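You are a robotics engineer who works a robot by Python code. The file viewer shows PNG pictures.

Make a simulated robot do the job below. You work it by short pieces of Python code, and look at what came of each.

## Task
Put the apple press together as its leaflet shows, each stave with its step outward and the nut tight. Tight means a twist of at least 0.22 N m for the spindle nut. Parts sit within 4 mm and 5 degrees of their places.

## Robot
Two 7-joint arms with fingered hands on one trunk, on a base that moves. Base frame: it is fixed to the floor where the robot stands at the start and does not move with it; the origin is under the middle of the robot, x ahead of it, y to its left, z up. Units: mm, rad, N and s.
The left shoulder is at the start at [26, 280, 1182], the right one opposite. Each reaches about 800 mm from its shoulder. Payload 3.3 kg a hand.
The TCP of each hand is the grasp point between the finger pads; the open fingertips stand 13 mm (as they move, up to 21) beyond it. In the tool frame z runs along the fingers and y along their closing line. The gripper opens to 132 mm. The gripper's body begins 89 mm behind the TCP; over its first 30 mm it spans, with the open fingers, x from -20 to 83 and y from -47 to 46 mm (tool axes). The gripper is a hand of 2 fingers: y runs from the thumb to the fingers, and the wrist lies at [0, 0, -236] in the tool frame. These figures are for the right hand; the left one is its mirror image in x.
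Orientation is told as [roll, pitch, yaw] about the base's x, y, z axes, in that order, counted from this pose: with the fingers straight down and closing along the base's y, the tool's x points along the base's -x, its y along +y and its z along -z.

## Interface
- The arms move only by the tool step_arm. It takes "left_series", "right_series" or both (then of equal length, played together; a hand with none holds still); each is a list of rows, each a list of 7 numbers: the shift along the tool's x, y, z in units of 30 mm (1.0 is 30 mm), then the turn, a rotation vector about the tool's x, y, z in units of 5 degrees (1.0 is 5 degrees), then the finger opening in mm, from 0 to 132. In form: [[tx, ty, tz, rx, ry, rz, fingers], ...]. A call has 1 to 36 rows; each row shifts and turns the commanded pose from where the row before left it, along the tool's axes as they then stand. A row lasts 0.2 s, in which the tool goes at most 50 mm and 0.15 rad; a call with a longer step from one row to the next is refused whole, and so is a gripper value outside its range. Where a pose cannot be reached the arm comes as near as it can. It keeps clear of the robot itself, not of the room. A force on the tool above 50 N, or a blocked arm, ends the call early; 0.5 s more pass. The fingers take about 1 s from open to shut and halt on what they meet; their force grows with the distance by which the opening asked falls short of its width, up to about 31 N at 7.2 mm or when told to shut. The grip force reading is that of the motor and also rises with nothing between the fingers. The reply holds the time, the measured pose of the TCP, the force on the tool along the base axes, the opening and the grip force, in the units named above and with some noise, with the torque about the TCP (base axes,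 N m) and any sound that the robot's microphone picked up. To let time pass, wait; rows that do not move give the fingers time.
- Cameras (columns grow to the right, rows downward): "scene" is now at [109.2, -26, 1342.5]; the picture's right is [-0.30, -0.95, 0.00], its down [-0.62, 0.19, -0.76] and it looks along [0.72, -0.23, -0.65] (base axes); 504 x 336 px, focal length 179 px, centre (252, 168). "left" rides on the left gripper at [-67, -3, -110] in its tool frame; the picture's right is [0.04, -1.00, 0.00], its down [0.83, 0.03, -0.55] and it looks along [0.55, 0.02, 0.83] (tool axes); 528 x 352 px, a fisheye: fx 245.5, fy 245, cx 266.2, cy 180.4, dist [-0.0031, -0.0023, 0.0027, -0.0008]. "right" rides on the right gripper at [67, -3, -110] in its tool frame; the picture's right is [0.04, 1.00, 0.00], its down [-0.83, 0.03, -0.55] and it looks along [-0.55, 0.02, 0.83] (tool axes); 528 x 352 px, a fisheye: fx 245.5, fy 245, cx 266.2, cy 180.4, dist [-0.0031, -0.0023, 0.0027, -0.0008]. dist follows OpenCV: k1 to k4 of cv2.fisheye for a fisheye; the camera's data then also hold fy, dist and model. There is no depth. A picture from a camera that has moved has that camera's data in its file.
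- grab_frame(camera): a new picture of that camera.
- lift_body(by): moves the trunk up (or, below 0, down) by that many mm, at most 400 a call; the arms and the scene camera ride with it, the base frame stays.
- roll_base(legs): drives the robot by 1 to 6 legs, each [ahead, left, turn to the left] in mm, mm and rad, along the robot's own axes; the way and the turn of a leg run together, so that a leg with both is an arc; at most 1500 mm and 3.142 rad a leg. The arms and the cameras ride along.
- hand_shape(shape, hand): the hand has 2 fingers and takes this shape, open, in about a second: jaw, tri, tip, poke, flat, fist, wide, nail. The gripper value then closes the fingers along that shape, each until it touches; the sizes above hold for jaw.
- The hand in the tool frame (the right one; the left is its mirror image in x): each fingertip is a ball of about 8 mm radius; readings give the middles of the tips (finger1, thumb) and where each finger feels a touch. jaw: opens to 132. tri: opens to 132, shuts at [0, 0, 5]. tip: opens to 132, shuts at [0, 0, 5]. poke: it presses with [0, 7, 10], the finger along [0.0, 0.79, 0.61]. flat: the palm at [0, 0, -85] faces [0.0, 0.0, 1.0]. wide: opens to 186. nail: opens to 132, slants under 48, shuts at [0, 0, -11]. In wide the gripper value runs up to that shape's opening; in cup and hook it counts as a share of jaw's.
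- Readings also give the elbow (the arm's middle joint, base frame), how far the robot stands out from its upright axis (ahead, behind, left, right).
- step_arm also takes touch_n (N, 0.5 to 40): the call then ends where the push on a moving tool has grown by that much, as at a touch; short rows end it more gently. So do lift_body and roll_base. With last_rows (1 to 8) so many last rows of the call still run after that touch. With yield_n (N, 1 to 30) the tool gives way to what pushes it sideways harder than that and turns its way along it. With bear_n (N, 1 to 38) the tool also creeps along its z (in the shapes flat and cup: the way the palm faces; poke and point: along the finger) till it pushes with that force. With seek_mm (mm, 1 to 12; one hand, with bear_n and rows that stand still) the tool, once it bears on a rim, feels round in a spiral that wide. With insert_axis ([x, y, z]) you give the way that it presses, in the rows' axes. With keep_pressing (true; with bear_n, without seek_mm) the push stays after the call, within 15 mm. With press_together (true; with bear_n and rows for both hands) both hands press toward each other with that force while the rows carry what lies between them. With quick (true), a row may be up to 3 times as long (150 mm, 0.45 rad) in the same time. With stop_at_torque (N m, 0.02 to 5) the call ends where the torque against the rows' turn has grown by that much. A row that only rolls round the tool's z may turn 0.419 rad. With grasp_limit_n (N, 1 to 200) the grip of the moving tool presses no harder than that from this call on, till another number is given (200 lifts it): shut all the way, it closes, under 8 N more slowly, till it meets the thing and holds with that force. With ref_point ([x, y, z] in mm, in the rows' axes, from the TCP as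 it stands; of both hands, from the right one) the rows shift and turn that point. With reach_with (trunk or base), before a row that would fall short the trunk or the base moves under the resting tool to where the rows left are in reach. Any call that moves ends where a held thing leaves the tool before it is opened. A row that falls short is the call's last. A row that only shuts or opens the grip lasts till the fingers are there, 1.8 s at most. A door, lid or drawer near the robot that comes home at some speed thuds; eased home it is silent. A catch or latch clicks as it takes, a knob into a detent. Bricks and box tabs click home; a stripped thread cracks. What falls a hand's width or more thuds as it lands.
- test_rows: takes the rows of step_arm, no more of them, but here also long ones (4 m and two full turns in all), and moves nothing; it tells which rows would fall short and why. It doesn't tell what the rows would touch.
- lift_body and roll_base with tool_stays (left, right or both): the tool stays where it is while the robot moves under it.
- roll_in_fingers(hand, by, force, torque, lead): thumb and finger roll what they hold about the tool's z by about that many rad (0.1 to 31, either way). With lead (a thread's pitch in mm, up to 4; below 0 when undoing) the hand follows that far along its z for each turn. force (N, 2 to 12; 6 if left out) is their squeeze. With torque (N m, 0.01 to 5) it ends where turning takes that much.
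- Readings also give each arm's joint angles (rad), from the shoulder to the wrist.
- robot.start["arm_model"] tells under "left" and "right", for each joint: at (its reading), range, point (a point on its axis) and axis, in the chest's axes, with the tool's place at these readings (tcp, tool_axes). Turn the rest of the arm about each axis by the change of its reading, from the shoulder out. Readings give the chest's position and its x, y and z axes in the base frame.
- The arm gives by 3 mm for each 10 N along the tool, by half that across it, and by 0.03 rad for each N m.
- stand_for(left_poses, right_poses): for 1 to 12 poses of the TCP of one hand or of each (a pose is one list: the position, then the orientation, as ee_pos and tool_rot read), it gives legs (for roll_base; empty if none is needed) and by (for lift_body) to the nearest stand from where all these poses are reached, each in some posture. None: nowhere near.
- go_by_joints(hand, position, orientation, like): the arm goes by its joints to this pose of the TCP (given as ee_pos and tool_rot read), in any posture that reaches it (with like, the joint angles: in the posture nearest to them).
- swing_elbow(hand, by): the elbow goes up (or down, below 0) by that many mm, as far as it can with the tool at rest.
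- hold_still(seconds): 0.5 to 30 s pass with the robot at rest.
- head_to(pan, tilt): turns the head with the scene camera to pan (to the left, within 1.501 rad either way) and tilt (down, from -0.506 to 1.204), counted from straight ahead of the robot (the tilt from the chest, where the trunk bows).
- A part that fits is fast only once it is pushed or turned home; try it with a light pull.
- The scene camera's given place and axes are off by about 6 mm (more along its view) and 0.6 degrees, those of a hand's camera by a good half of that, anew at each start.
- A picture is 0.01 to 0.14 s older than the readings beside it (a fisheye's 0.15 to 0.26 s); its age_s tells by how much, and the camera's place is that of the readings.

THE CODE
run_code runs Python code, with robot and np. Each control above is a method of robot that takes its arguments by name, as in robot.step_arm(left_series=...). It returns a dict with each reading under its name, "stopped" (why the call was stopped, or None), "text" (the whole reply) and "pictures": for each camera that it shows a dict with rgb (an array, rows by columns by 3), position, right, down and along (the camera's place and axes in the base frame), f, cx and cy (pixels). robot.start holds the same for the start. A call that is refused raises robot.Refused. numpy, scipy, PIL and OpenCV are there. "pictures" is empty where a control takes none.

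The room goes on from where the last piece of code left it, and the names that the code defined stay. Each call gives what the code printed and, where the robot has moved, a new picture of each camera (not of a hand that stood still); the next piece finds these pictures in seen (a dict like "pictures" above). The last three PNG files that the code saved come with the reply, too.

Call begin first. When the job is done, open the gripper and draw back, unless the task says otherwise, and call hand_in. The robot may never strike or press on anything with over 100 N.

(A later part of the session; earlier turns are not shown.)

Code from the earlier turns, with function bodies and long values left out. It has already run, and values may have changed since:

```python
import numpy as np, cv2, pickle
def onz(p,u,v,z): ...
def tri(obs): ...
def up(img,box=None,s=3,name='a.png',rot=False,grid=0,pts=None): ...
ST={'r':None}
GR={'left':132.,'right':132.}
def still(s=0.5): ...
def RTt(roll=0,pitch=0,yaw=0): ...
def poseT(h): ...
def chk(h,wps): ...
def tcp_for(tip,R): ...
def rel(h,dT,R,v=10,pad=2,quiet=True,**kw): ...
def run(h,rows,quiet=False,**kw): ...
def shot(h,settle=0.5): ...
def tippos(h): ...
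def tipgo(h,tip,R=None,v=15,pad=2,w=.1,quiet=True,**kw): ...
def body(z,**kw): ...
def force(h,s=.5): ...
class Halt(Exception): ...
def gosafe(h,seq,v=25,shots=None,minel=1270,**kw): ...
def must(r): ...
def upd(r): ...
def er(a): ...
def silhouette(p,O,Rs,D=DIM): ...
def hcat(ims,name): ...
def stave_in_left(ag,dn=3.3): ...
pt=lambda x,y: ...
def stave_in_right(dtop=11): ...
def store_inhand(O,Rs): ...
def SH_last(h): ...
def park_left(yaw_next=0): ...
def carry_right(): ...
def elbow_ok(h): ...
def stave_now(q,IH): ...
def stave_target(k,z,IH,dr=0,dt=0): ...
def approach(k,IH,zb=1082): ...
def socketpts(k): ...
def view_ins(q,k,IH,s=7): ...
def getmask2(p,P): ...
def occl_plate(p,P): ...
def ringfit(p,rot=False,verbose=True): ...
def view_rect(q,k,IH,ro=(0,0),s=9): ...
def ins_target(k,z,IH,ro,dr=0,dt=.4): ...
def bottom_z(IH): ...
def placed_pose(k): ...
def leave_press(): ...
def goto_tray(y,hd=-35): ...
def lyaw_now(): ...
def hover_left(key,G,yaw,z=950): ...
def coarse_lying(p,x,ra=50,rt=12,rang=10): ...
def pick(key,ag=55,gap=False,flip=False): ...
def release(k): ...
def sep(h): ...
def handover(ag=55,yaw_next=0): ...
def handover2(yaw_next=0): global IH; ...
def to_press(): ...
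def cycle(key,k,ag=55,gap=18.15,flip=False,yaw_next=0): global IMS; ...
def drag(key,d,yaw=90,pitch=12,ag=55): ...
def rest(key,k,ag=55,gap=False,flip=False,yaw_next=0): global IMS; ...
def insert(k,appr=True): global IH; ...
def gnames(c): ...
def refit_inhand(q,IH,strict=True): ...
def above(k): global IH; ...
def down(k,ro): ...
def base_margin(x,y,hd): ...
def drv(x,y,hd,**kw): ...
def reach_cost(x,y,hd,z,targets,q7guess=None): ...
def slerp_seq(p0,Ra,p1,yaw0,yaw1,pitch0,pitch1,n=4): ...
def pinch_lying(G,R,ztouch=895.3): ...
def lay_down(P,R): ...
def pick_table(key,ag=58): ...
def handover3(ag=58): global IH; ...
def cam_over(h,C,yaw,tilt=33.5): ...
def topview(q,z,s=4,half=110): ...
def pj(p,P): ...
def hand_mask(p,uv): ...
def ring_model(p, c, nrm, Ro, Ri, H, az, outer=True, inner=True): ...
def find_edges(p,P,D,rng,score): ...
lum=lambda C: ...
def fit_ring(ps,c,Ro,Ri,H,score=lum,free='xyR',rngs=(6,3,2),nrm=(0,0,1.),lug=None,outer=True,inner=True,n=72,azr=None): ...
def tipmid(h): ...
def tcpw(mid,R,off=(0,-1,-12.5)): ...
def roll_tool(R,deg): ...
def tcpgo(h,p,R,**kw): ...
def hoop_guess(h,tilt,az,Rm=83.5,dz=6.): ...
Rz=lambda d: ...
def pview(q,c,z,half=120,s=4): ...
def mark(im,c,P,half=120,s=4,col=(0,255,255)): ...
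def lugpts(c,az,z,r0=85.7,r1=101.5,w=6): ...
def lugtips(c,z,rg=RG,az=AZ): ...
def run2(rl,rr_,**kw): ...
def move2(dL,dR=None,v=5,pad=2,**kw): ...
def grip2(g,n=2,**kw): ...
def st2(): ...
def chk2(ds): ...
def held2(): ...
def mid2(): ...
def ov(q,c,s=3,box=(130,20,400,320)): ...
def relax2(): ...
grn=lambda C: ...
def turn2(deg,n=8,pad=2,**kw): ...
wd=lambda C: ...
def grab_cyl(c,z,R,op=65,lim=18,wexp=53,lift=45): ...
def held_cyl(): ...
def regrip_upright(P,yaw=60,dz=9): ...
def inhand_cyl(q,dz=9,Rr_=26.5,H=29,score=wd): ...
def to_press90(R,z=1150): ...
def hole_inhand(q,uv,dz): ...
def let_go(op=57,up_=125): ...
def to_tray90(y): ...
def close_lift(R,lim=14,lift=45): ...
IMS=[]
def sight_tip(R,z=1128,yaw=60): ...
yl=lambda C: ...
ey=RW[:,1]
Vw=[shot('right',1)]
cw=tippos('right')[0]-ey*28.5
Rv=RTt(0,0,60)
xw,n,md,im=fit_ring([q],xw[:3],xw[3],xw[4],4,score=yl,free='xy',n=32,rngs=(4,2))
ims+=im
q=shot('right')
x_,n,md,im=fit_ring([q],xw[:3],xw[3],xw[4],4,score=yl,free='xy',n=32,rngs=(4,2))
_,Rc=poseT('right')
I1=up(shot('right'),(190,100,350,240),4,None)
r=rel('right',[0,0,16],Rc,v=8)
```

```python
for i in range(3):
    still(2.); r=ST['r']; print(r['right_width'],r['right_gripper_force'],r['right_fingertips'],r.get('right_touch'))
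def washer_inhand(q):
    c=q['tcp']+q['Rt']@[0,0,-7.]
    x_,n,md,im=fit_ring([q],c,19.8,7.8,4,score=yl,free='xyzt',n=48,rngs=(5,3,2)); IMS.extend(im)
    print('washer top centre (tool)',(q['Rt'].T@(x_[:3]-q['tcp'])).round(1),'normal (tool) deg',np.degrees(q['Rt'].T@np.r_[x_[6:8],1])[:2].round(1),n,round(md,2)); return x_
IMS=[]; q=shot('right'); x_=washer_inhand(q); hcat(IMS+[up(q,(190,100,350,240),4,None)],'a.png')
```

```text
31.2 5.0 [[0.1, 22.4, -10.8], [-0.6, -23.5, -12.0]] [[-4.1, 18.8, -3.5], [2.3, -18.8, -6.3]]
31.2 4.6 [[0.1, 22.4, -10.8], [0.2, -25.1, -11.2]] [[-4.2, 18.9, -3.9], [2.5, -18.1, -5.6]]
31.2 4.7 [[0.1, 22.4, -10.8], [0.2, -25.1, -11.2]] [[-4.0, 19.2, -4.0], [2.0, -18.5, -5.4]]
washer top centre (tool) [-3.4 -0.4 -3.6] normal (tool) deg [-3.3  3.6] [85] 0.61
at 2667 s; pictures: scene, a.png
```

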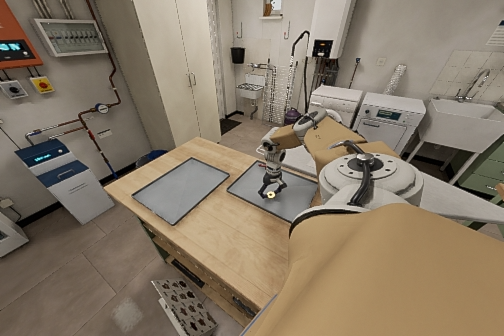

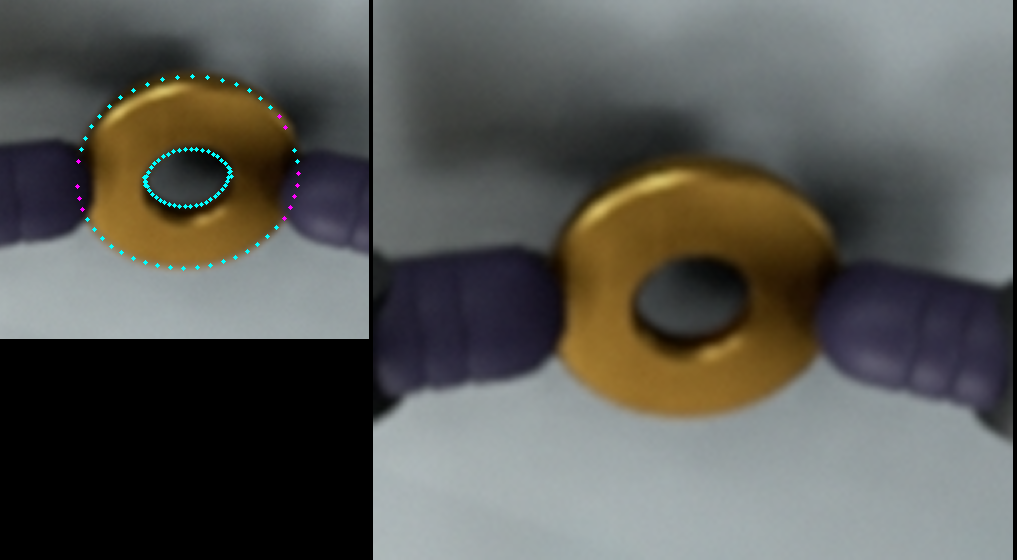

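```python
g0=GR['right']
rows=[[1,0,0,0,0,0,g0],[-1,0,0,0,0,0,g0],[0,1,0,0,0,0,g0],[0,-1,0,0,0,0,g0],[0,0,-.8,0,0,0,g0],[0,0,.8,0,0,0,g0]]*2+[[0,0,0,0,0,0,g0]]*2
r=run('right',rows,quiet=True); print(r['stopped'],r['right_width'],r['right_fingertips'],r.get('right_touch'))
IMS=[]; q=shot('right'); x_=washer_inhand(q); hcat(IMS+[up(q,(190,100,350,240),4,None)],'a.png')
```

```text
None 31.0 [[0.1, 22.4, -10.8], [0.2, -25.1, -11.2]] [[2.9, 17.4, -4.0], [2.2, -20.1, -2.7]]
washer top centre (tool) [-2.3 -0.8 -3.9] normal (tool) deg [-8.   1.5] [81] 0.56
at 2671 s; pictures: scene, a.png
```

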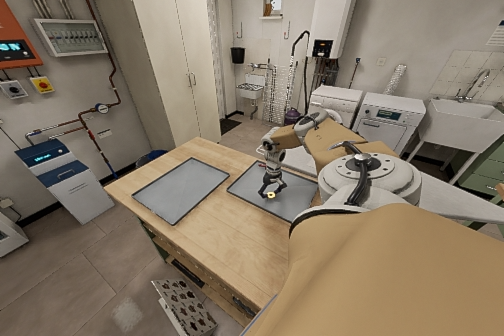

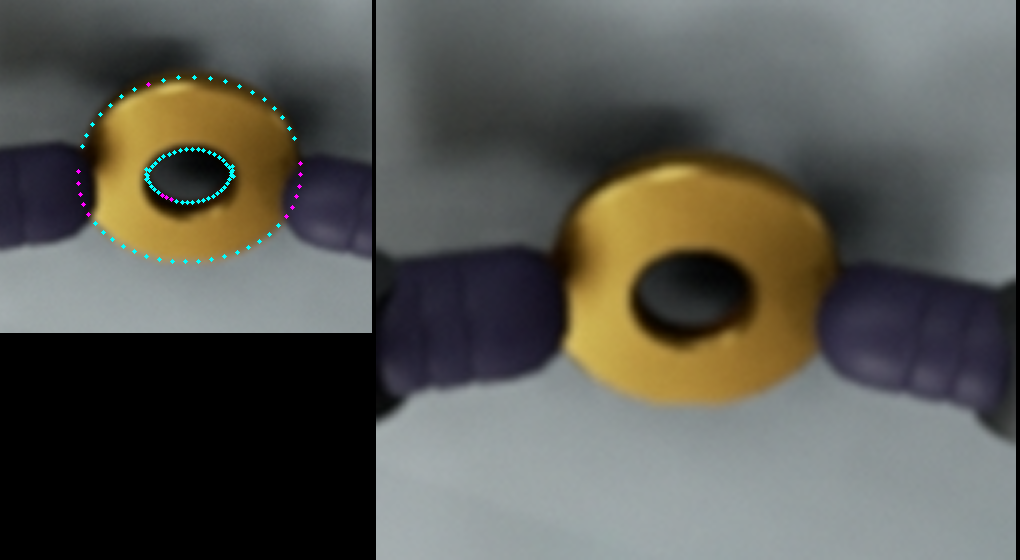

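```python
_,Rc=poseT('right'); r=rel('right',[0,0,-18],Rc,v=1,touch_n=2); print(poseT('right')[0])
for g in (40,48): run('right',[[0,0,0,0,0,0,float(g)]]*3,quiet=True)
must(rel('right',[0,0,70],Rc,v=8)); q=shot('right')
xw,n,md,ims=fit_ring([q],xw[:3],19.7,7.85,4,score=yl,free='xy',n=32,rngs=(6,3,2)); print(xw[:3],n,md)
r=upd(robot.hand_shape(shape='jaw',hand='right')); GR['right']=132.; must(run('right',[[0,0,0,0,0,0,44.]]*5,quiet=True))
drv(232,-122,90); body(1290); print(poseT('right')[0])
RN=RTt(0,-33,60)
seq=[(np.array([930,190,985.]),RTt(0,-25,55)),(np.array([1020,200,960.]),RN)]
for R_ in (RTt(0,-33,60),RTt(0,-38,68),RTt(0,-40,80)): print(chk('right',seq+[(np.array([1052,221,945.]),R_),(np.array([1052,221,905.]),R_)])[:150])
```

```text
right t 2674.1 pos [867.11 107.91 884.  ] rpy [-0.2  0.3 59.9] F [ 0.5 -0.7  1.4] M [ 0.01 -0.03  0.01] w 31.0 gf 4.4 STOP: stopped in row 13 (right hand): the force on the tool changed by as much as was asked; the commanded pose now lies on the row's line, as far along as the tool got
[867.11 107.91 884.  ]
[867.7  109.29 888.9 ] [64] 0.24944964291878746
base [ 228.3 -117.8   89.9] STOP None
chest [ 226.03 -116.33 1288.3 ] STOP None
[865.88 170.24 895.9 ]
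every row is in reach
every row is in reach
right hand would fall short: row 3, 4 (row 3: the arm is stretched; short by 6.0 mm and 0.052 rad; the last pose is in reach with the trunk moved by -
at 2686 s; pictures: scene, right, left
```

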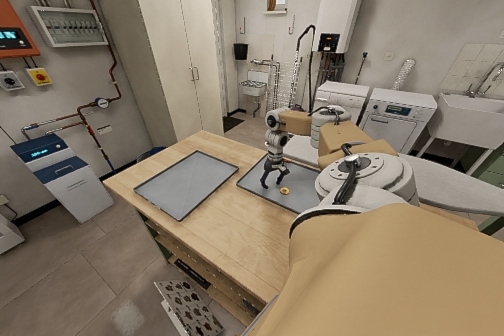

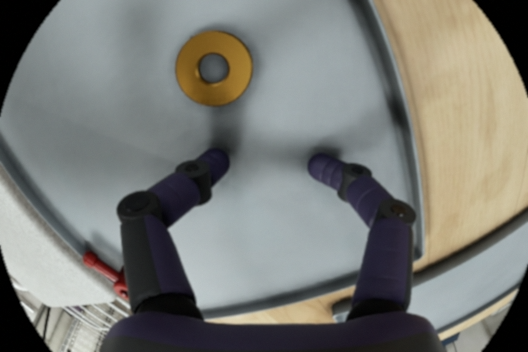

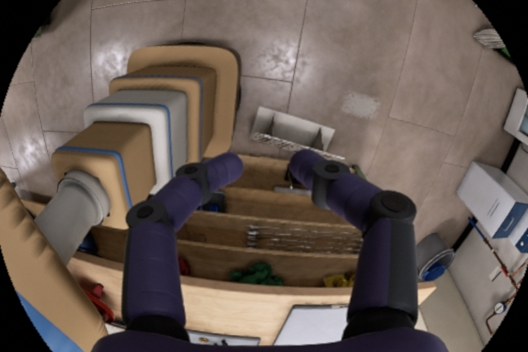

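```python
r=ST['r']; print(r['right_contact_force'],r.get('right_touch'),[l for l in r['text'].split('\n') if 'heard' in l or 'leant' in l or 'stops so far' in l])
_,Rc=poseT('right'); must(rel('right',[0,0,60],Rc,v=10))
RN=RTt(0,-38,68); Vn=[]
gosafe('right',[(np.array([930,190,985.]),RTt(0,-25,55))],v=15,minel=1150)
gosafe('right',[(np.array([1015,225,950.]),RTt(0,-30,40))],v=15,minel=1150); Vn.append(shot('right',1))
gosafe('right',[(np.array([1045,205,945.]),RN)],v=10,minel=1150); Vn.append(shot('right',1))
ims=[]
for q_ in Vn:
    u,v=pj(q_,np.array([1053,223,900.]))[0]; bx=(int(u)-75,int(v)-55,int(u)+75,int(v)+55); print(bx); ims.append(up(q_,bx,6,None))
hcat(ims,'a.png')
```

```text
[-0.7, 0.1, 31.5] [[1.9, 27.9, 12.9], [1.1, -34.3, 13.4]] ['stops so far: 1']
right t 2687.1 pos [868.3  167.96 905.  ] rpy [-0.1  0.4 59.9] F [-1.  -0.1  0.7] M [ 0.03 -0.03 -0.02] w 43.9 gf 0.1 STOP: stopped in row 4 (right hand): the held thing left the tool; the commanded pose is now the measured one
Traceback (most recent call last):
  File "code219", line 2, in <module>
    _,Rc=poseT('right'); must(rel('right',[0,0,60],Rc,v=10))
                         ~~~~^^^^^^^^^^^^^^^^^^^^^^^^^^^^^^^
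  File "code49", line 3, in must
    if r is not None and r['stopped']: raise Halt(r['stopped'])
                                       ^^^^^^^^^^^^^^^^^^^^^^^^
Halt: stopped in row 4 (right hand): the held thing left the tool; the commanded pose is now the measured one
at 2687 s; pictures: scene, right, left
```

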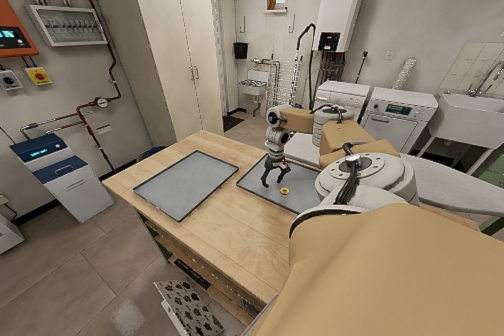

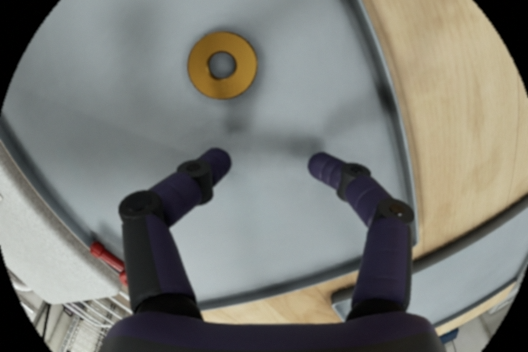

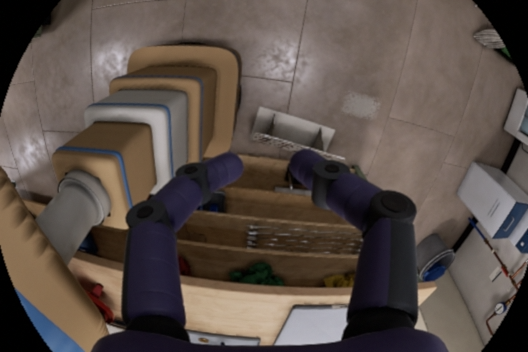

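```python
_,Rc=poseT('right'); must(rel('right',[0,0,50],Rc,v=10))
RN=RTt(0,-38,68); Vn=[]
gosafe('right',[(np.array([930,190,985.]),RTt(0,-25,55))],v=15,minel=1150)
gosafe('right',[(np.array([1015,225,950.]),RTt(0,-30,40))],v=15,minel=1150); Vn.append(shot('right',1))
gosafe('right',[(np.array([1045,205,945.]),RN)],v=10,minel=1150); Vn.append(shot('right',1))
ims=[]
for q_ in Vn:
    u,v=pj(q_,np.array([1053,223,900.]))[0]; bx=(int(u)-75,int(v)-55,int(u)+75,int(v)+55); print(bx); ims.append(up(q_,bx,6,None))
hcat(ims,'a.png')
```

```text
right t 2690.1 pos [930.58 191.02 986.1 ] rpy [ -0.1 -25.2  55.2] F [-0.1 -0.9  0.1] M [0.01 0.03 0.  ] w 43.9 gf 0.0 STOP: None
   q [ 1.48  1.7  -1.59  1.53 -1.05 -0.17  0.41] elbow [ 804. -109. 1289.] chest z 1287.6
right t 2691.8 pos [1015.38  223.79  948.8 ] rpy [ -0.3 -30.3  40.3] F [ 0.  -0.1  0.1] M [-0.02 -0.03  0.02] w 43.9 gf 0.1 STOP: None
   q [ 1.35  1.46 -1.67  1.05 -0.81 -0.12  0.49] elbow [ 796.  -42. 1272.] chest z 1287.7
right t 2694.2 pos [1044.45  205.86  944.7 ] rpy [  0.6 -37.7  67.8] F [ 0.5  0.4 -0.4] M [0.01 0.   0.03] w 43.9 gf 0.0 STOP: None
   q [ 1.14  1.53 -1.79  0.85 -0.3   0.43  0.13] elbow [ 798.  -69. 1265.] chest z 1287.8
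(160, 72, 310, 182)
(192, 62, 342, 172)
at 2695 s; pictures: scene, right, a.png
```

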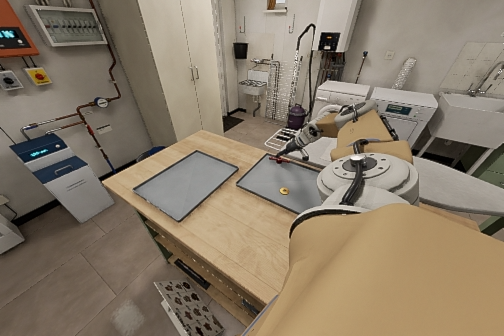

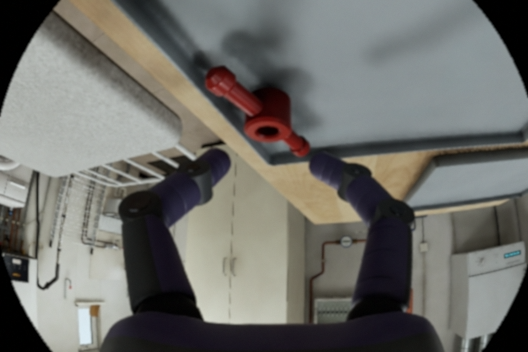

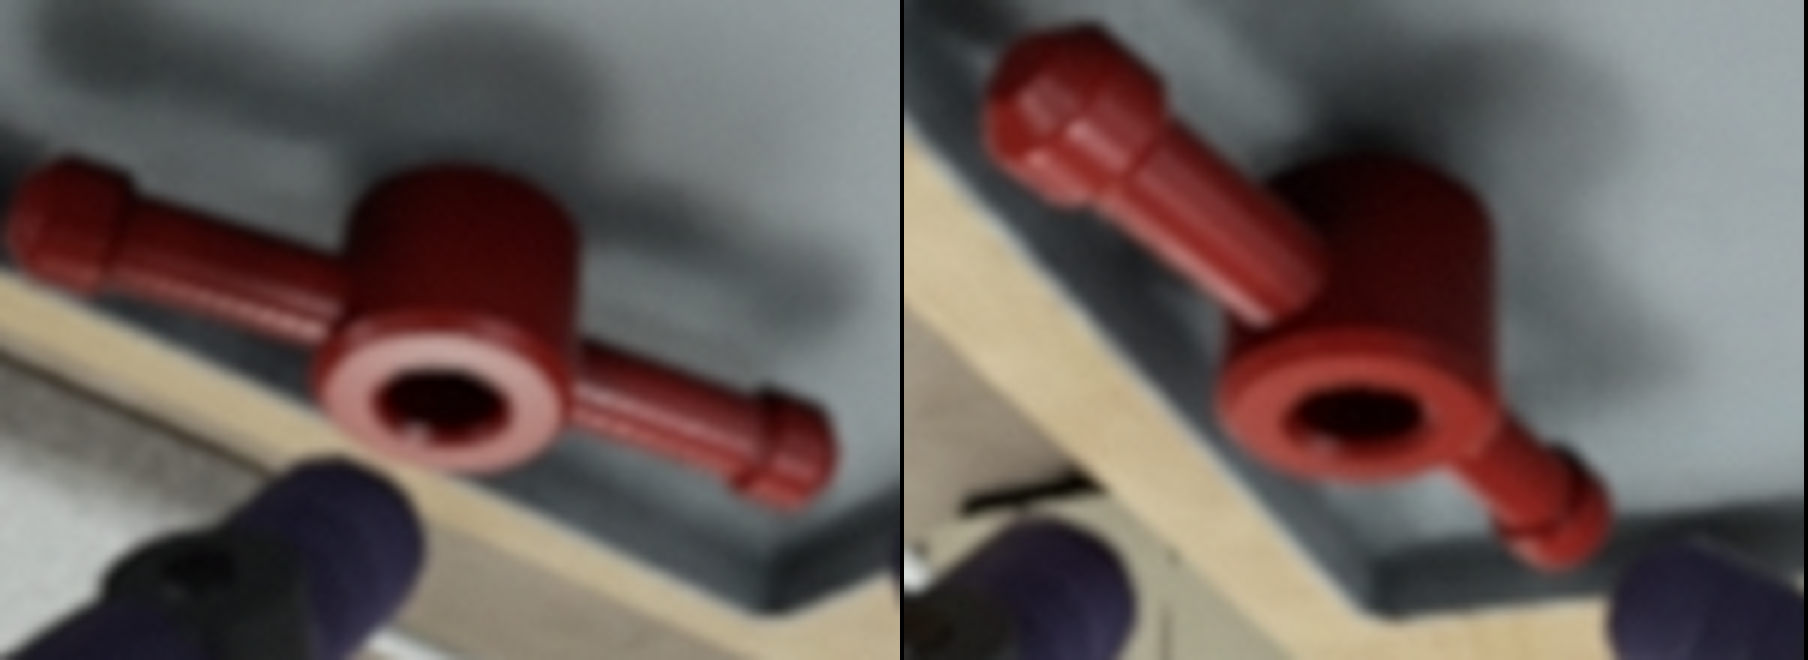

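```python
pa=lambda x,y:(160+x/6-.5,72+y/6-.5); pb=lambda x,y:(192+(x-904)/6-.5,62+y/6-.5)
print('top',tri([(Vn[0],*pa(443,402)),(Vn[1],*pb(1360,417))]))
print('k1',tri([(Vn[0],*pa(72,225)),(Vn[1],*pb(1078,115))]))
print('k2',tri([(Vn[0],*pa(785,450)),(Vn[1],*pb(1552,508))]))
rd=lambda C:-(C[...,0]-(C[...,1]+C[...,2])/2)/(C.mean(-1)+25)*100
xn,n,md,ims=fit_ring(Vn,[1053,223,912],15,6.5,27,score=rd,free='xyzRH',inner=False,n=48,rngs=(6,3,2),lug=103); print(xn,n,md); hcat(ims,'a.png')
```

```text
top (array([1052.54,  221.8 ,  911.41]), [0.4, 0.4])
k1 (array([1062.7 ,  174.64,  902.82]), [0.6, 0.6])
k2 (array([1041.61,  269.78,  901.26]), [0.5, 0.4])
[1053.88  223.32  910.63   14.89    6.5    25.94    0.      0.  ] [41, 36] 0.4071723955701524
at 2695 s; pictures: a.png
```

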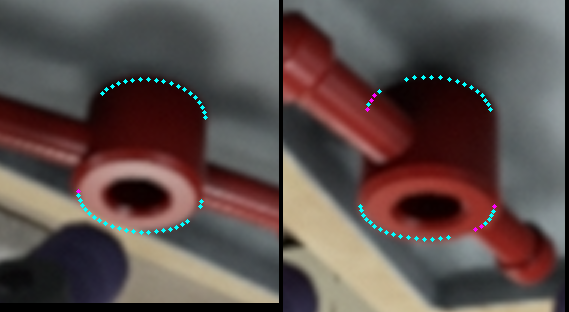

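```python
NC=np.array([1053.0,222.4,911.]); G=np.r_[NC[:2],905.]+RN[:,1]*.5
must(run('right',[[0,0,0,0,0,0,37.]]*3,quiet=True,grasp_limit_n=5))
must(tipgo('right',G+[0,0,20],RN,v=5,touch_n=2)); q=shot('right')
x_,n,md,im=fit_ring([q],xn[:3],14.9,6.5,26,score=rd,free='xy',inner=False,n=48,rngs=(3,2),lug=103); print(x_[:2]-xn[:2],n,md); IMS=im
G[:2]+=(x_[:2]-xn[:2])*.6
r=tipgo('right',G,RN,v=1.2,touch_n=2); print(r['stopped'],tippos('right')[0]); IMS.append(up(shot('right'),(190,90,350,240),4,None))
assert tippos('right')[0][2]<907
for g in (33,30,27,24):
    r=run('right',[[0,0,0,0,0,0,float(g)]]*3,quiet=True); print(g,r['right_width'],r['right_gripper_force'],r.get('right_touch'))
    if r['stopped']: break
IMS.append(up(shot('right'),(190,90,350,240),4,None)); hcat(IMS,'a.png')
```

```text
[-1.05 -0.27] [35] 0.3602552008755219
right t 2702.5 pos [1053.24  220.3   912.4 ] rpy [ -0.5 -37.8  68.4] F [ 0.4 -1.6  0.8] M [-0.05 -0.05  0.  ] w 37.3 gf 0.0 STOP: stopped in row 18 (right hand): the force on the tool changed by as much as was asked; the commanded pose now lies on the row's line, as far along as the tool got
stopped in row 18 (right hand): the force on the tool changed by as much as was asked; the commanded pose now lies on the row's line, as far along as the tool got [1054.31  222.91  908.77]
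Traceback (most recent call last):
  File "code222", line 7, in <module>
    assert tippos('right')[0][2]<907
           ^^^^^^^^^^^^^^^^^^^^^^^^^
AssertionError
at 2703 s; pictures: scene, right
```

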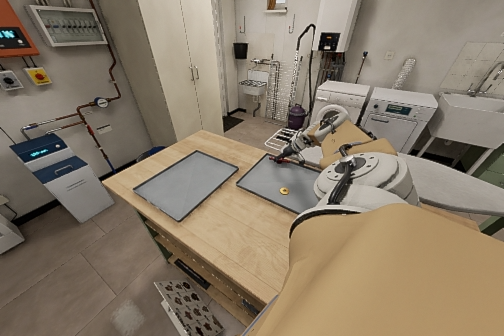

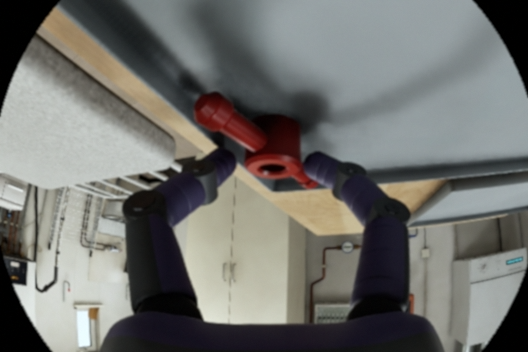

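```python
_,Rc=poseT('right'); must(rel('right',Rc[:,1]*2+[0,0,.3],Rc,v=1))
r=run('right',[[0,0,0,0,0,0,33.]]*3,quiet=True); print(r['right_width'],r.get('right_touch'))
r=rel('right',Rc[:,1]*7,Rc,v=1,touch_n=3); print(r['stopped'],r.get('right_touch'))
r=rel('right',Rc[:,1]*9+[0,0,-4],Rc,v=1,touch_n=3); print(r['stopped'],r.get('right_touch'),tippos('right')[0])
I1=up(shot('right'),(190,90,350,240),4,None)
run('right',[[0,0,0,0,0,0,39.]]*3,quiet=True); must(rel('right',-Rc[:,1]*1.5+[0,0,22],Rc,v=3)); q=shot('right')
c0=tippos('right')[0]; c0[2]=xn[2]
x_,n,md,im=fit_ring([q],c0,14.9,6.5,26,score=rd,free='xy',inner=False,n=48,rngs=(8,5,3,2),lug=103); print(x_[:3],n,md); hcat([I1]+im+[up(q,(190,60,350,210),4,None)],'a.png')
```

```text
32.7 None
None [None, [1.4, -17.6, 4.0]]
None [None, [1.0, -17.4, 4.2]] [1036.73  229.11  905.19]
[1039.67  228.    910.63] [32] 0.17262529223898976
at 2714 s; pictures: scene, right, a.png
```

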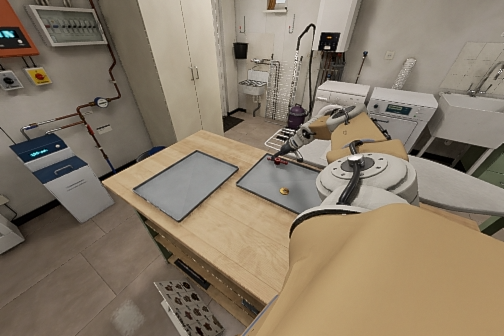

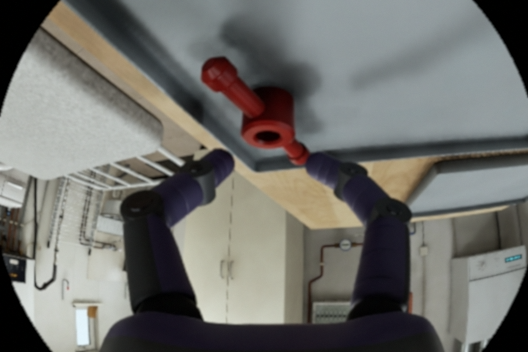

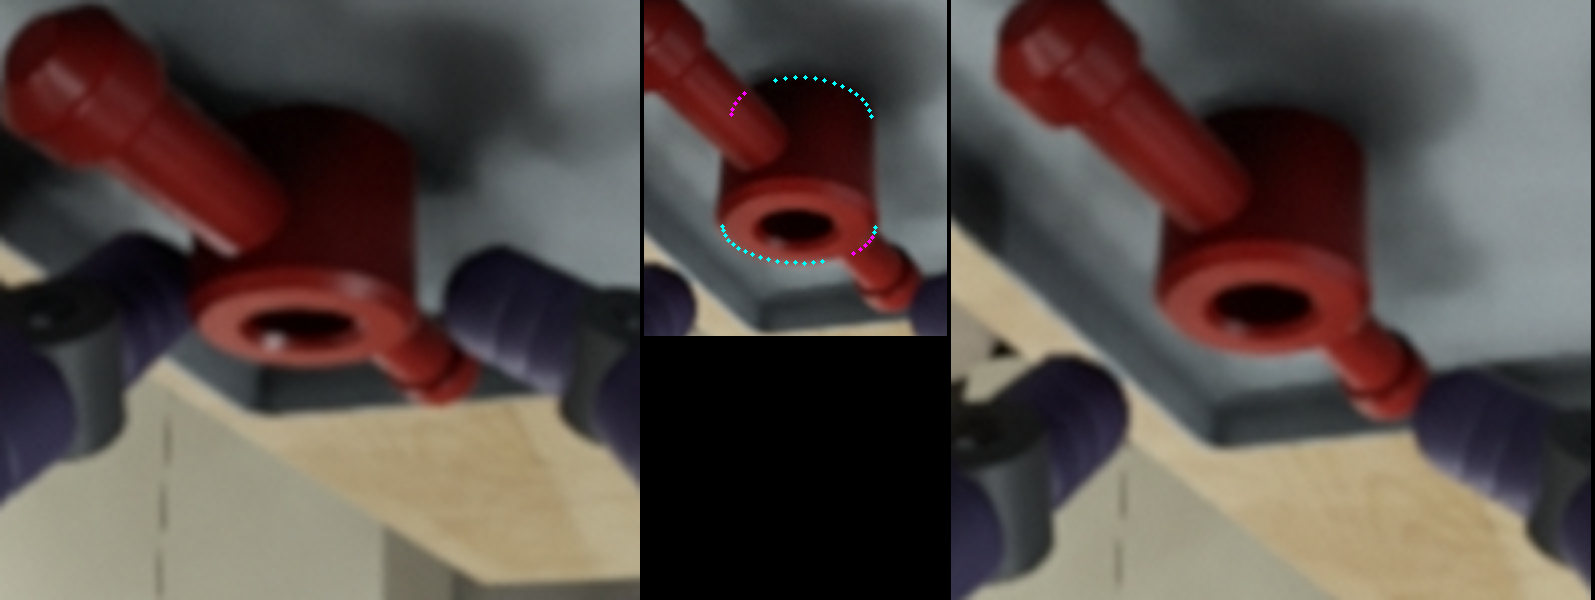

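```python
G=np.array([1039.2,227.3,901.5])+RN[:,1]*.5
r=tipgo('right',G,RN,v=1.2,touch_n=2); print(r['stopped'],tippos('right')[0]); IMS=[up(shot('right'),(190,90,350,240),4,None)]
assert tippos('right')[0][2]<905
def close_nut(lim=14):
    for g in (34,30,27,24):
        r=run('right',[[0,0,0,0,0,0,float(g)]]*3,quiet=True,grasp_limit_n=5)
        if r['stopped']: raise Halt(r['stopped'])
    print(r['right_width'],r['right_gripper_force'],r.get('right_touch')); held_nut()
    r=must(run('right',[[0,0,0,0,0,0,15.]]*3,quiet=True,grasp_limit_n=lim)); print(r['right_width'],r['right_gripper_force'],r.get('right_touch')); held_nut()
def held_nut():
    t=ST['r'].get('right_touch'); assert t and all(x_ is not None for x_ in t) and 24<t[0][1]-t[1][1]<34, t
close_nut(); _,Rc=poseT('right'); must(rel('right',[0,0,30],Rc,v=4)); held_nut(); print(force('right'),ST['r']['right_touch'])
IMS.append(up(shot('right'),(190,90,350,240),4,None)); hcat(IMS,'a.png')
```

```text
None [1038.27  227.57  901.39]
25.5 5.0 [[-0.7, 15.0, 6.0], [1.3, -15.6, 3.8]]
24.8 13.8 [[0.3, 14.9, 4.9], [0.1, -14.4, 3.9]]
[-0.11  0.01 -1.84] [[-0.4, 14.3, 5.3], [-0.6, -14.0, 3.7]]
at 2727 s; pictures: scene, right, a.png
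```

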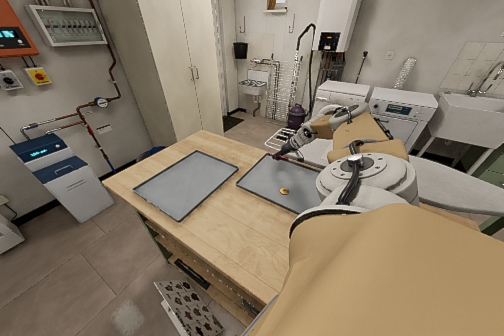

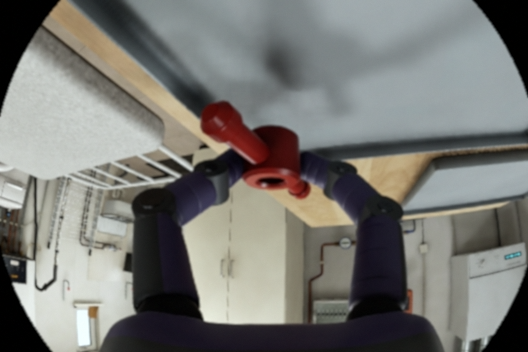

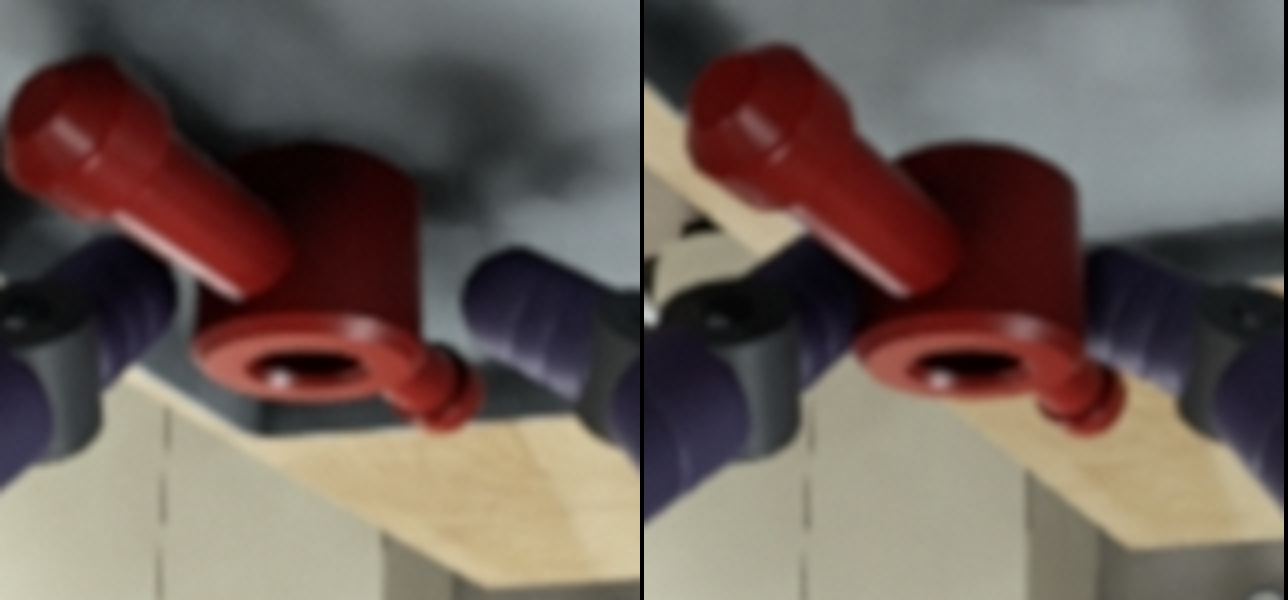

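```python
_,Rc=poseT('right'); Rn2=Rz(-41)@Rc
seq=[(tcp_for(np.array([960,215,935.]),Rz(-15)@Rc),Rz(-15)@Rc),(tcp_for(np.array([862,200,925.]),Rn2),Rn2)]
t_=chk('right',seq+[(tcp_for(np.array([862,200,898.]),Rn2),Rn2)]); print(t_); assert 'every' in t_
gosafe('right',seq,v=10,minel=1150); held_nut()
must(tipgo('right',np.array([862,200,908.]),Rn2,v=4,touch_n=2.5))
r=tipgo('right',np.array([862,200,894.]),Rn2,v=.8,touch_n=2.5); print(tippos('right')[0]); assert r['stopped']
for g in (30,42): run('right',[[0,0,0,0,0,0,float(g)]]*3,quiet=True,grasp_limit_n=5)
must(rel('right',[0,0,40],Rn2,v=5,touch_n=2.5)); Vn=[shot('right',1)]
gosafe('right',[(np.array([862,200,1030.]),RTt(0,-15,45))],v=15,minel=1150)
body(1360); drv(228,-200,90)
gosafe('right',[(np.array([862,200,955.]),Rv)],v=12); Vn.append(shot('right',1))
xn,n,md,ims=fit_ring(Vn,[862,200,911],14.9,6.5,26,score=rd,free='xyz',inner=False,n=48,rngs=(6,3,2),lug=60); print(xn,n,md); hcat(ims+[up(Vn[1],(190,50,350,220),4,None)],'a.png')
```

```text
every row is in reach
right t 2729.4 pos [955.87 212.85 939.9 ] rpy [ -0.  -37.9  52.8] F [-0.3  1.1 -1.7] M [-0.02  0.    0.  ] w 24.7 gf 13.9 STOP: None
   q [ 1.11  1.69 -1.66  1.55 -0.43 -0.26  0.47] elbow [ 802. -108. 1288.] chest z 1288.3
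right t 2731.9 pos [858.75 198.56 928.4 ] rpy [  0.5 -37.8  26.7] F [-0.   0.9 -2.7] M [ 0.03  0.03 -0.02] w 24.7 gf 13.9 STOP: None
   q [ 1.15  1.47 -1.56  1.89 -1.1  -0.83  1.45] elbow [ 796.  -45. 1265.] chest z 1289.1
right t 2736.2 pos [859.55 197.83 905.2 ] rpy [  0.3 -37.8  26.8] F [ 0.  -0.5 -0.6] M [ 0.01 -0.02  0.04] w 24.7 gf 13.8 STOP: stopped in row 11 (right hand): the force on the tool changed by as much as was asked; the commanded pose now lies on the row's line, as far along as the tool got
[862.06 199.13 901.57]
right t 2744.2 pos [ 860.87  200.01 1029.7 ] rpy [  0.  -15.1  44.7] F [ 0.  -0.6  0.3] M [-0.03  0.01  0.01] w 41.4 gf 0.0 STOP: None
   q [ 2.48  1.49 -2.38  1.59 -1.48 -0.14  0.86] elbow [ 798.  -59. 1315.] chest z 1290.4
chest [ 232.43 -116.39 1356.3 ] STOP None
base [ 230.2 -203.1   89.9] STOP None
right t 2751.4 pos [861.37 200.04 954.6 ] rpy [ 0.2  0.1 59.9] F [-0.4  0.1 -0.4] M [0.01 0.01 0.  ] w 41.2 gf 0.0 STOP: None
   q [ 1.41  0.72 -2.54  0.33 -0.85  0.92  0.56] elbow [ 692.   40. 1297.] chest z 1356.9
[860.6  200.09 912.43  14.9    6.5   26.    -0.    -0.  ] [34, 36] 0.4192192996038843
at 2752 s; pictures: scene, right, left, a.png
```

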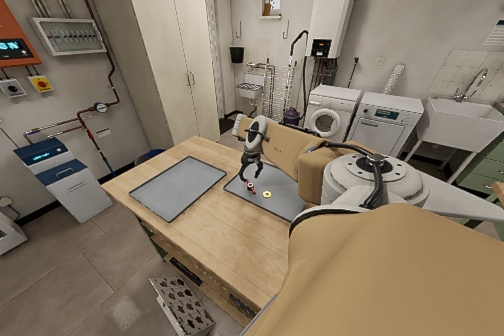

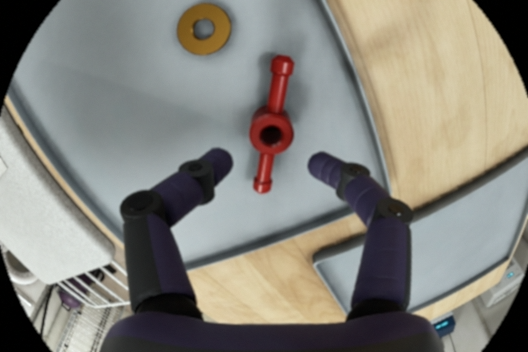

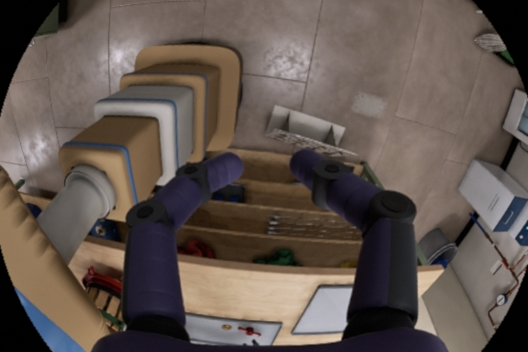

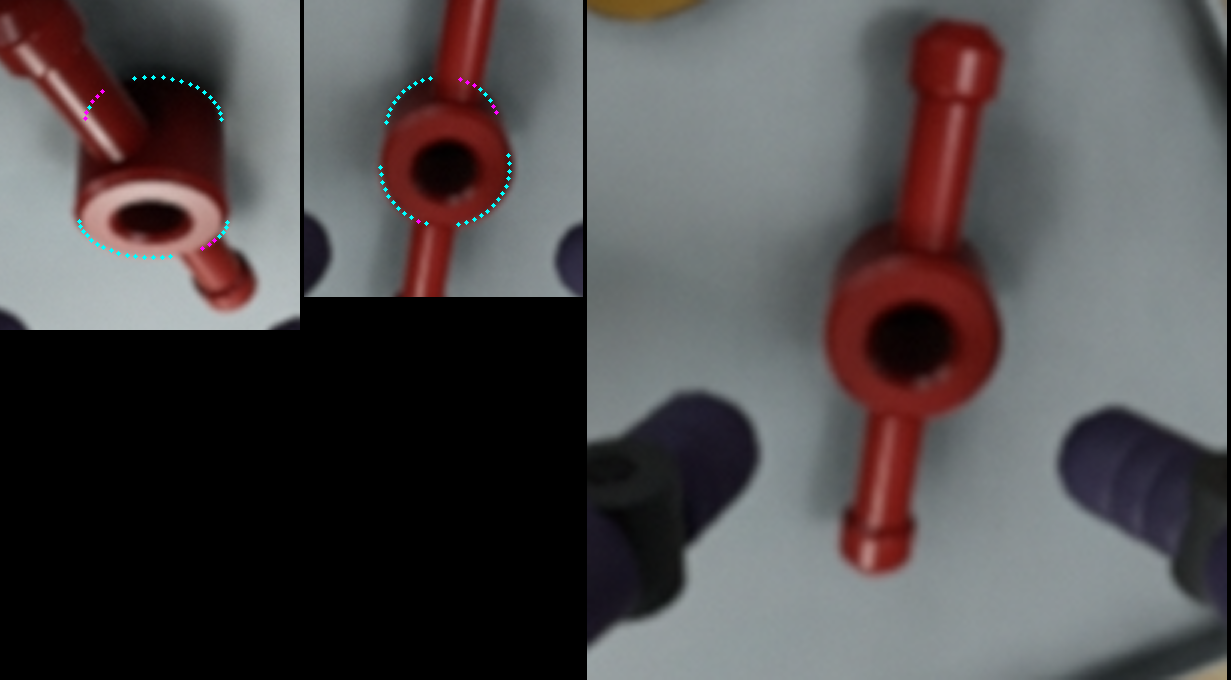

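```python
drv(228,-150,90)
gosafe('right',[(np.r_[xw[:2],945],Rv)],v=12)
r=upd(robot.hand_shape(shape='nail',hand='right')); GR['right']=r['right_width']
must(run('right',[[0,0,0,0,0,0,48.]]*6,quiet=True,grasp_limit_n=5))
must(tcpgo('right',np.r_[xw[:2],905]+Rv[:,1]*.4,Rv,v=6,touch_n=2)); q=shot('right')
xw,n,md,im=fit_ring([q],xw[:3],19.7,7.85,4,score=yl,free='xy',n=32,rngs=(6,4,2)); print(xw[:3],n,md); assert n[0]>45 and md<.6
r=tcpgo('right',np.r_[xw[:2],876]+Rv[:,1]*.4,Rv,v=1,touch_n=2); print(poseT('right')[0]); assert r['stopped'] and poseT('right')[0][2]<883
q=shot('right'); x_,n,md,im=fit_ring([q],xw[:3],19.7,7.85,4,score=yl,free='xy',n=32,rngs=(4,2)); d=x_[:2]-poseT('right')[0][:2]; print(d,n,md)
_,Rc=poseT('right'); must(rel('right',np.r_[d*.7+Rc[:2,1]*.4,0],Rc,v=1))
r=run('right',[[0,0,0,0,0,0,48.]]*4,quiet=True,bear_n=3)
r=run('right',[[0,0,0,0,0,0,0.]]*8,quiet=True,bear_n=3,grasp_limit_n=5); print(r['stopped'],r['right_width'],r.get('right_touch'))
r=must(rel('right',[0,0,36],Rc,v=8)); print(r['right_width'],r.get('right_touch'))
r=must(tcpgo('right',np.r_[xn[:2],917]+Rc[:,0]*1.,Rc,v=8)); print(r['right_width'],r.get('right_touch'))
r=rel('right',[0,0,-11],Rc,v=1,touch_n=1.5); print(poseT('right')[0]); I1=up(shot('right'),(190,90,350,240),4,None)
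for g in (40,48): run('right',[[0,0,0,0,0,0,float(g)]]*3,quiet=True)
must(rel('right',[0,0,40],Rc,v=6)); q=shot('right')
xw2,n,md,im=fit_ring([q],np.r_[xn[:2],915.5],19.7,7.85,4,score=lambda C:-(C[...,1]-C[...,2])/(C.mean(-1)+20)*150,free='xy',n=32,rngs=(6,4,2),inner=False); print(xw2[:3],n,md); hcat([I1]+im+[up(q,(190,50,350,220),4,None)],'a.png')
```

```text
base [ 226.5 -149.5   89.9] STOP None
right t 2757.9 pos [865.68 110.34 942.2 ] rpy [ 0.2  0.1 59.9] F [-0.7  0.1 -0.5] M [0.   0.03 0.  ] w 41.2 gf 0.0 STOP: None
   q [ 1.33  1.42 -1.8   1.23 -1.11  0.12  0.37] elbow [ 787.  -61. 1333.] chest z 1357.0
[867.78 111.29 888.9 ] [64] 0.2593488688812865
right t 2770.1 pos [868.98 110.33 881.2 ] rpy [-0.5 -0.1 59.9] F [0.3 0.1 1.2] M [-0.05 -0.05  0.01] w 48.8 gf 0.1 STOP: stopped in row 25 (right hand): the force on the tool changed by as much as was asked; the commanded pose now lies on the row's line, as far along as the tool got
[868.98 110.33 881.2 ]
[-0.9  -1.15] [64] 0.3707916623264878
None 31.3 [[-0.3, 16.4, -5.7], [0.2, -18.8, -6.2]]
29.0 [[-0.7, 18.4, -3.2], [-0.1, -18.9, -3.8]]
29.0 [[-0.3, 18.0, -3.0], [0.0, -19.0, -3.6]]
right t 2782.4 pos [861.03 199.33 913.5 ] rpy [-0.3 -0.1 59.8] F [ 0.1  0.5 -1. ] M [-0.02 -0.01 -0.01] w 29.5 gf 4.4 STOP: stopped in row 5 (right hand): the force on the tool changed by as much as was asked; the commanded pose now lies on the row's line, as far along as the tool got
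[861.03 199.33 913.5 ]
[862.47 198.42 915.5 ] [31] 0.23582147311660095
at 2788 s; pictures: scene, right, left, a.png
```

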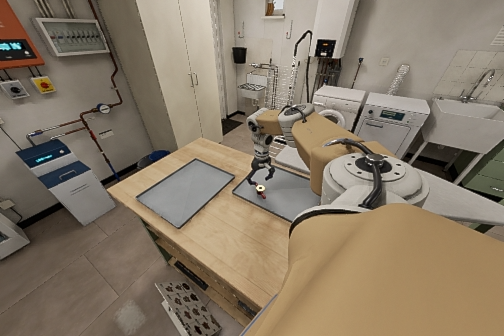

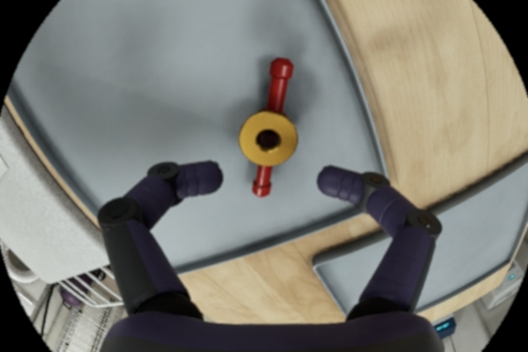

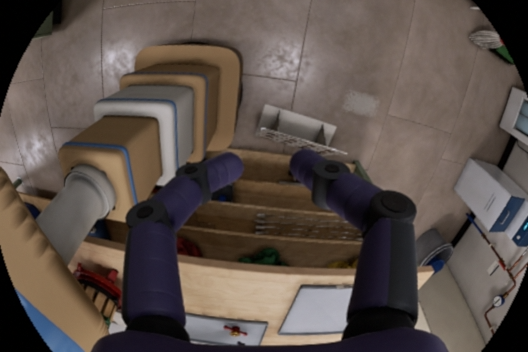

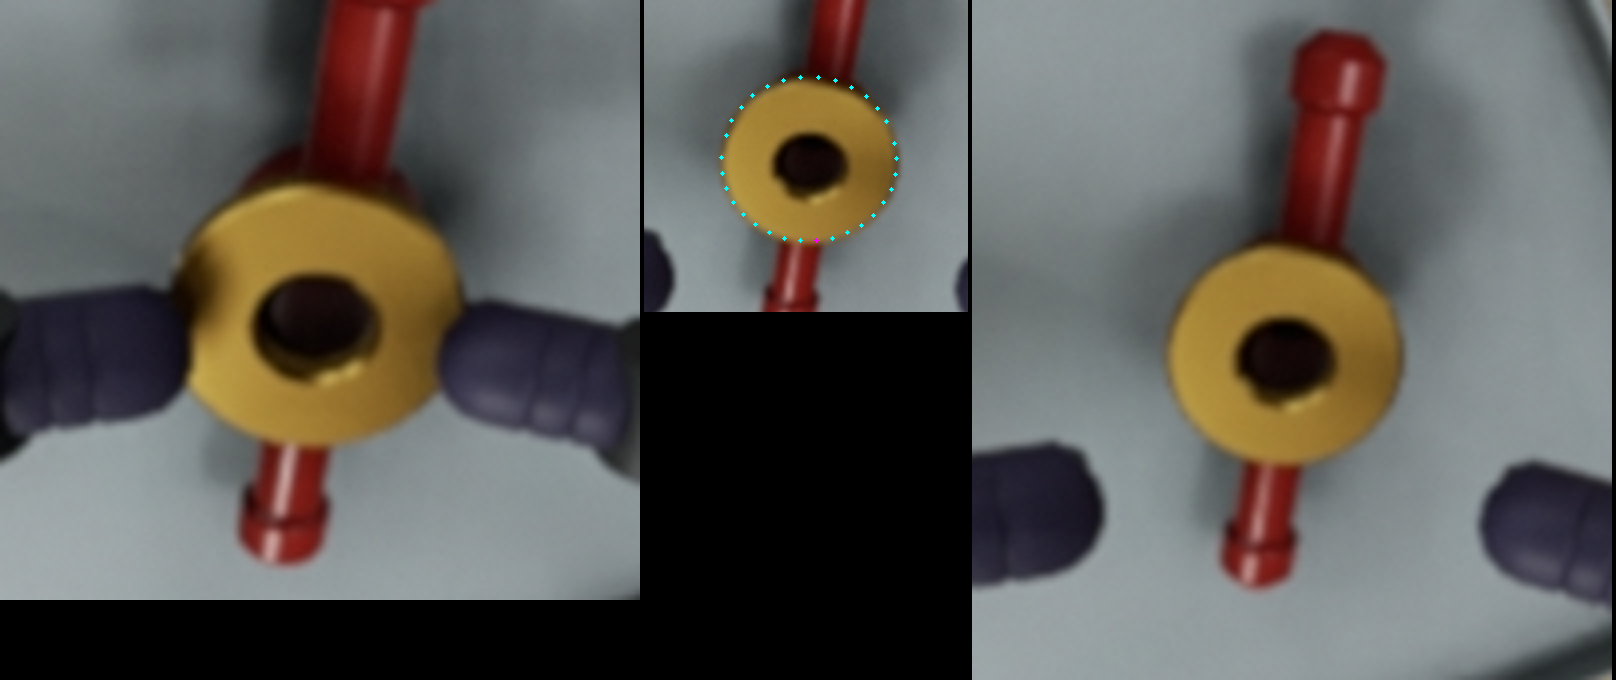

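```python
r=upd(robot.hand_shape(shape='jaw',hand='right')); GR['right']=132.
must(run('right',[[0,0,0,0,0,0,6.]]*7,quiet=True,grasp_limit_n=5))
must(tipgo('right',np.r_[xw2[:2],932],Rv,v=4,touch_n=2)); shot('right')
r=tipgo('right',np.r_[xw2[:2],918],Rv,v=.6,touch_n=2); still(.8); z1=tippos('right')[0][2]; print(z1,ST['r'].get('right_touch'))
rel('right',[0,0,15],Rv,v=3)
P_=np.r_[xw2[:2],0]+er(330)*50
must(tipgo('right',P_+[0,0,940],Rv,v=8)); must(tipgo('right',P_+[0,0,901],Rv,v=6,touch_n=2)); shot('right')
r=tipgo('right',P_+[0,0,888],Rv,v=.6,touch_n=2); still(.8); z0=tippos('right')[0][2]; print(z0,ST['r'].get('right_touch'),'washer top above floor',z1-z0)
rel('right',[0,0,15],Rv,v=3); must(tipgo('right',P_+[0,0,945],Rv,v=8))
must(run('right',[[0,0,0,0,0,0,48.]]*4,quiet=True)); must(tipgo('right',np.r_[xw2[:2],935],Rv,v=8)); q=shot('right',1)
ysc=lambda C:-(C[...,1]-C[...,2])/(C.mean(-1)+20)*150
x_,n,md,im=fit_ring([q],np.r_[xw2[:2],884.1+z1-z0],19.7,7.85,4,score=ysc,free='xyR',n=40,rngs=(6,4,2),inner=False); print(x_,n,md); hcat(im,'a.png')
```

```text
right t 2797.3 pos [860.57 198.7  932.7 ] rpy [-0.2  0.4 59.9] F [0.7 0.6 1.4] M [ 0.01 -0.01 -0.02] w 5.7 gf 0.0 STOP: stopped in row 9 (right hand): the force on the tool changed by as much as was asked; the commanded pose now lies on the row's line, as far along as the tool got
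928.1001333990172 [[1.1, 10.2, 15.3], None]
right t 2807.3 pos [906.63 174.17 898.4 ] rpy [ 0.2  0.  60. ] F [0.6 0.5 1.9] M [-0.01 -0.02 -0.06] w 5.6 gf 0.0 STOP: stopped in row 14 (right hand): the force on the tool changed by as much as was asked; the commanded pose now lies on the row's line, as far along as the tool got
893.8000367999509 [[2.2, 38.0, -13.4], [1.1, -13.3, 14.4]] washer top above floor 34.30009659906625
[854.78 200.95 918.4   19.51   7.85   4.    -0.     0.  ] [40] 0.267492882795315
at 2816 s; pictures: scene, right, a.png
```

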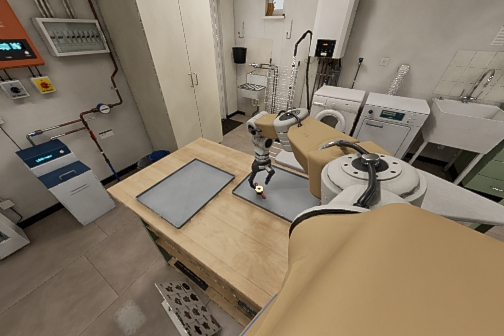

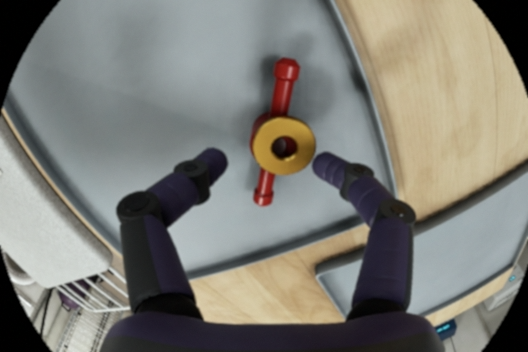

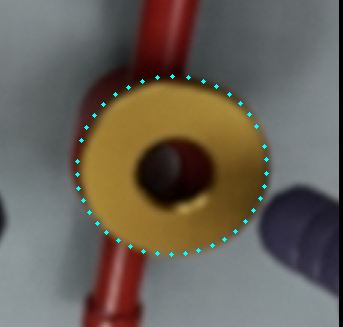

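```python
k1=onz(q,287,69,904); k2=onz(q,263,197,904); ncen=(k1+k2)/2; print(ncen,np.degrees(np.arctan2(*(k2-k1)[1::-1])))
wc=fit_ring([q],np.r_[x_[:2],917.5],19.65,7.85,4,score=ysc,free='xy',n=40,rngs=(3,2),inner=False)[0][:3]; print(wc,(wc-ncen)@Rv)
ey=Rv[:,1]; G=wc+ey*((ncen-wc)@ey); G[2]=915.4; G=G+ey*.5; print(G)
must(run('right',[[0,0,0,0,0,0,62.]]*3,quiet=True,grasp_limit_n=4))
must(tipgo('right',G,Rv,v=2,touch_n=2)); I1=up(shot('right'),(190,90,350,240),4,None)
for g in (57,53,49,45,42):
    r=run('right',[[0,0,0,0,0,0,float(g)]]*3,quiet=True); print(g,r['right_width'],r.get('right_touch'))
q=shot('right'); x_,n,md,im=fit_ring([q],np.r_[G[:2],917.5],19.65,7.85,4,score=ysc,free='xy',n=40,rngs=(8,4,2),inner=False); print((x_[:3]-tippos('right')[0])@Rv,n,md,tippos('right')[0])
hcat([I1,up(q,(190,90,350,240),4,None)],'a.png')
```

```text
[860.21 199.76 904.  ] 53.143962316954486
[854.92 201.36 917.5 ] [  1.26   5.38 -13.5 ]
[859.15 198.92 915.4 ]
57 56.7 None
53 52.3 None
49 48.6 None
45 45.9 None
42 40.7 None
[-1.17 -0.75 -2.39] [40] 0.2762180507471087 [858.91 198.62 915.11]
at 2825 s; pictures: scene, right, a.png
```

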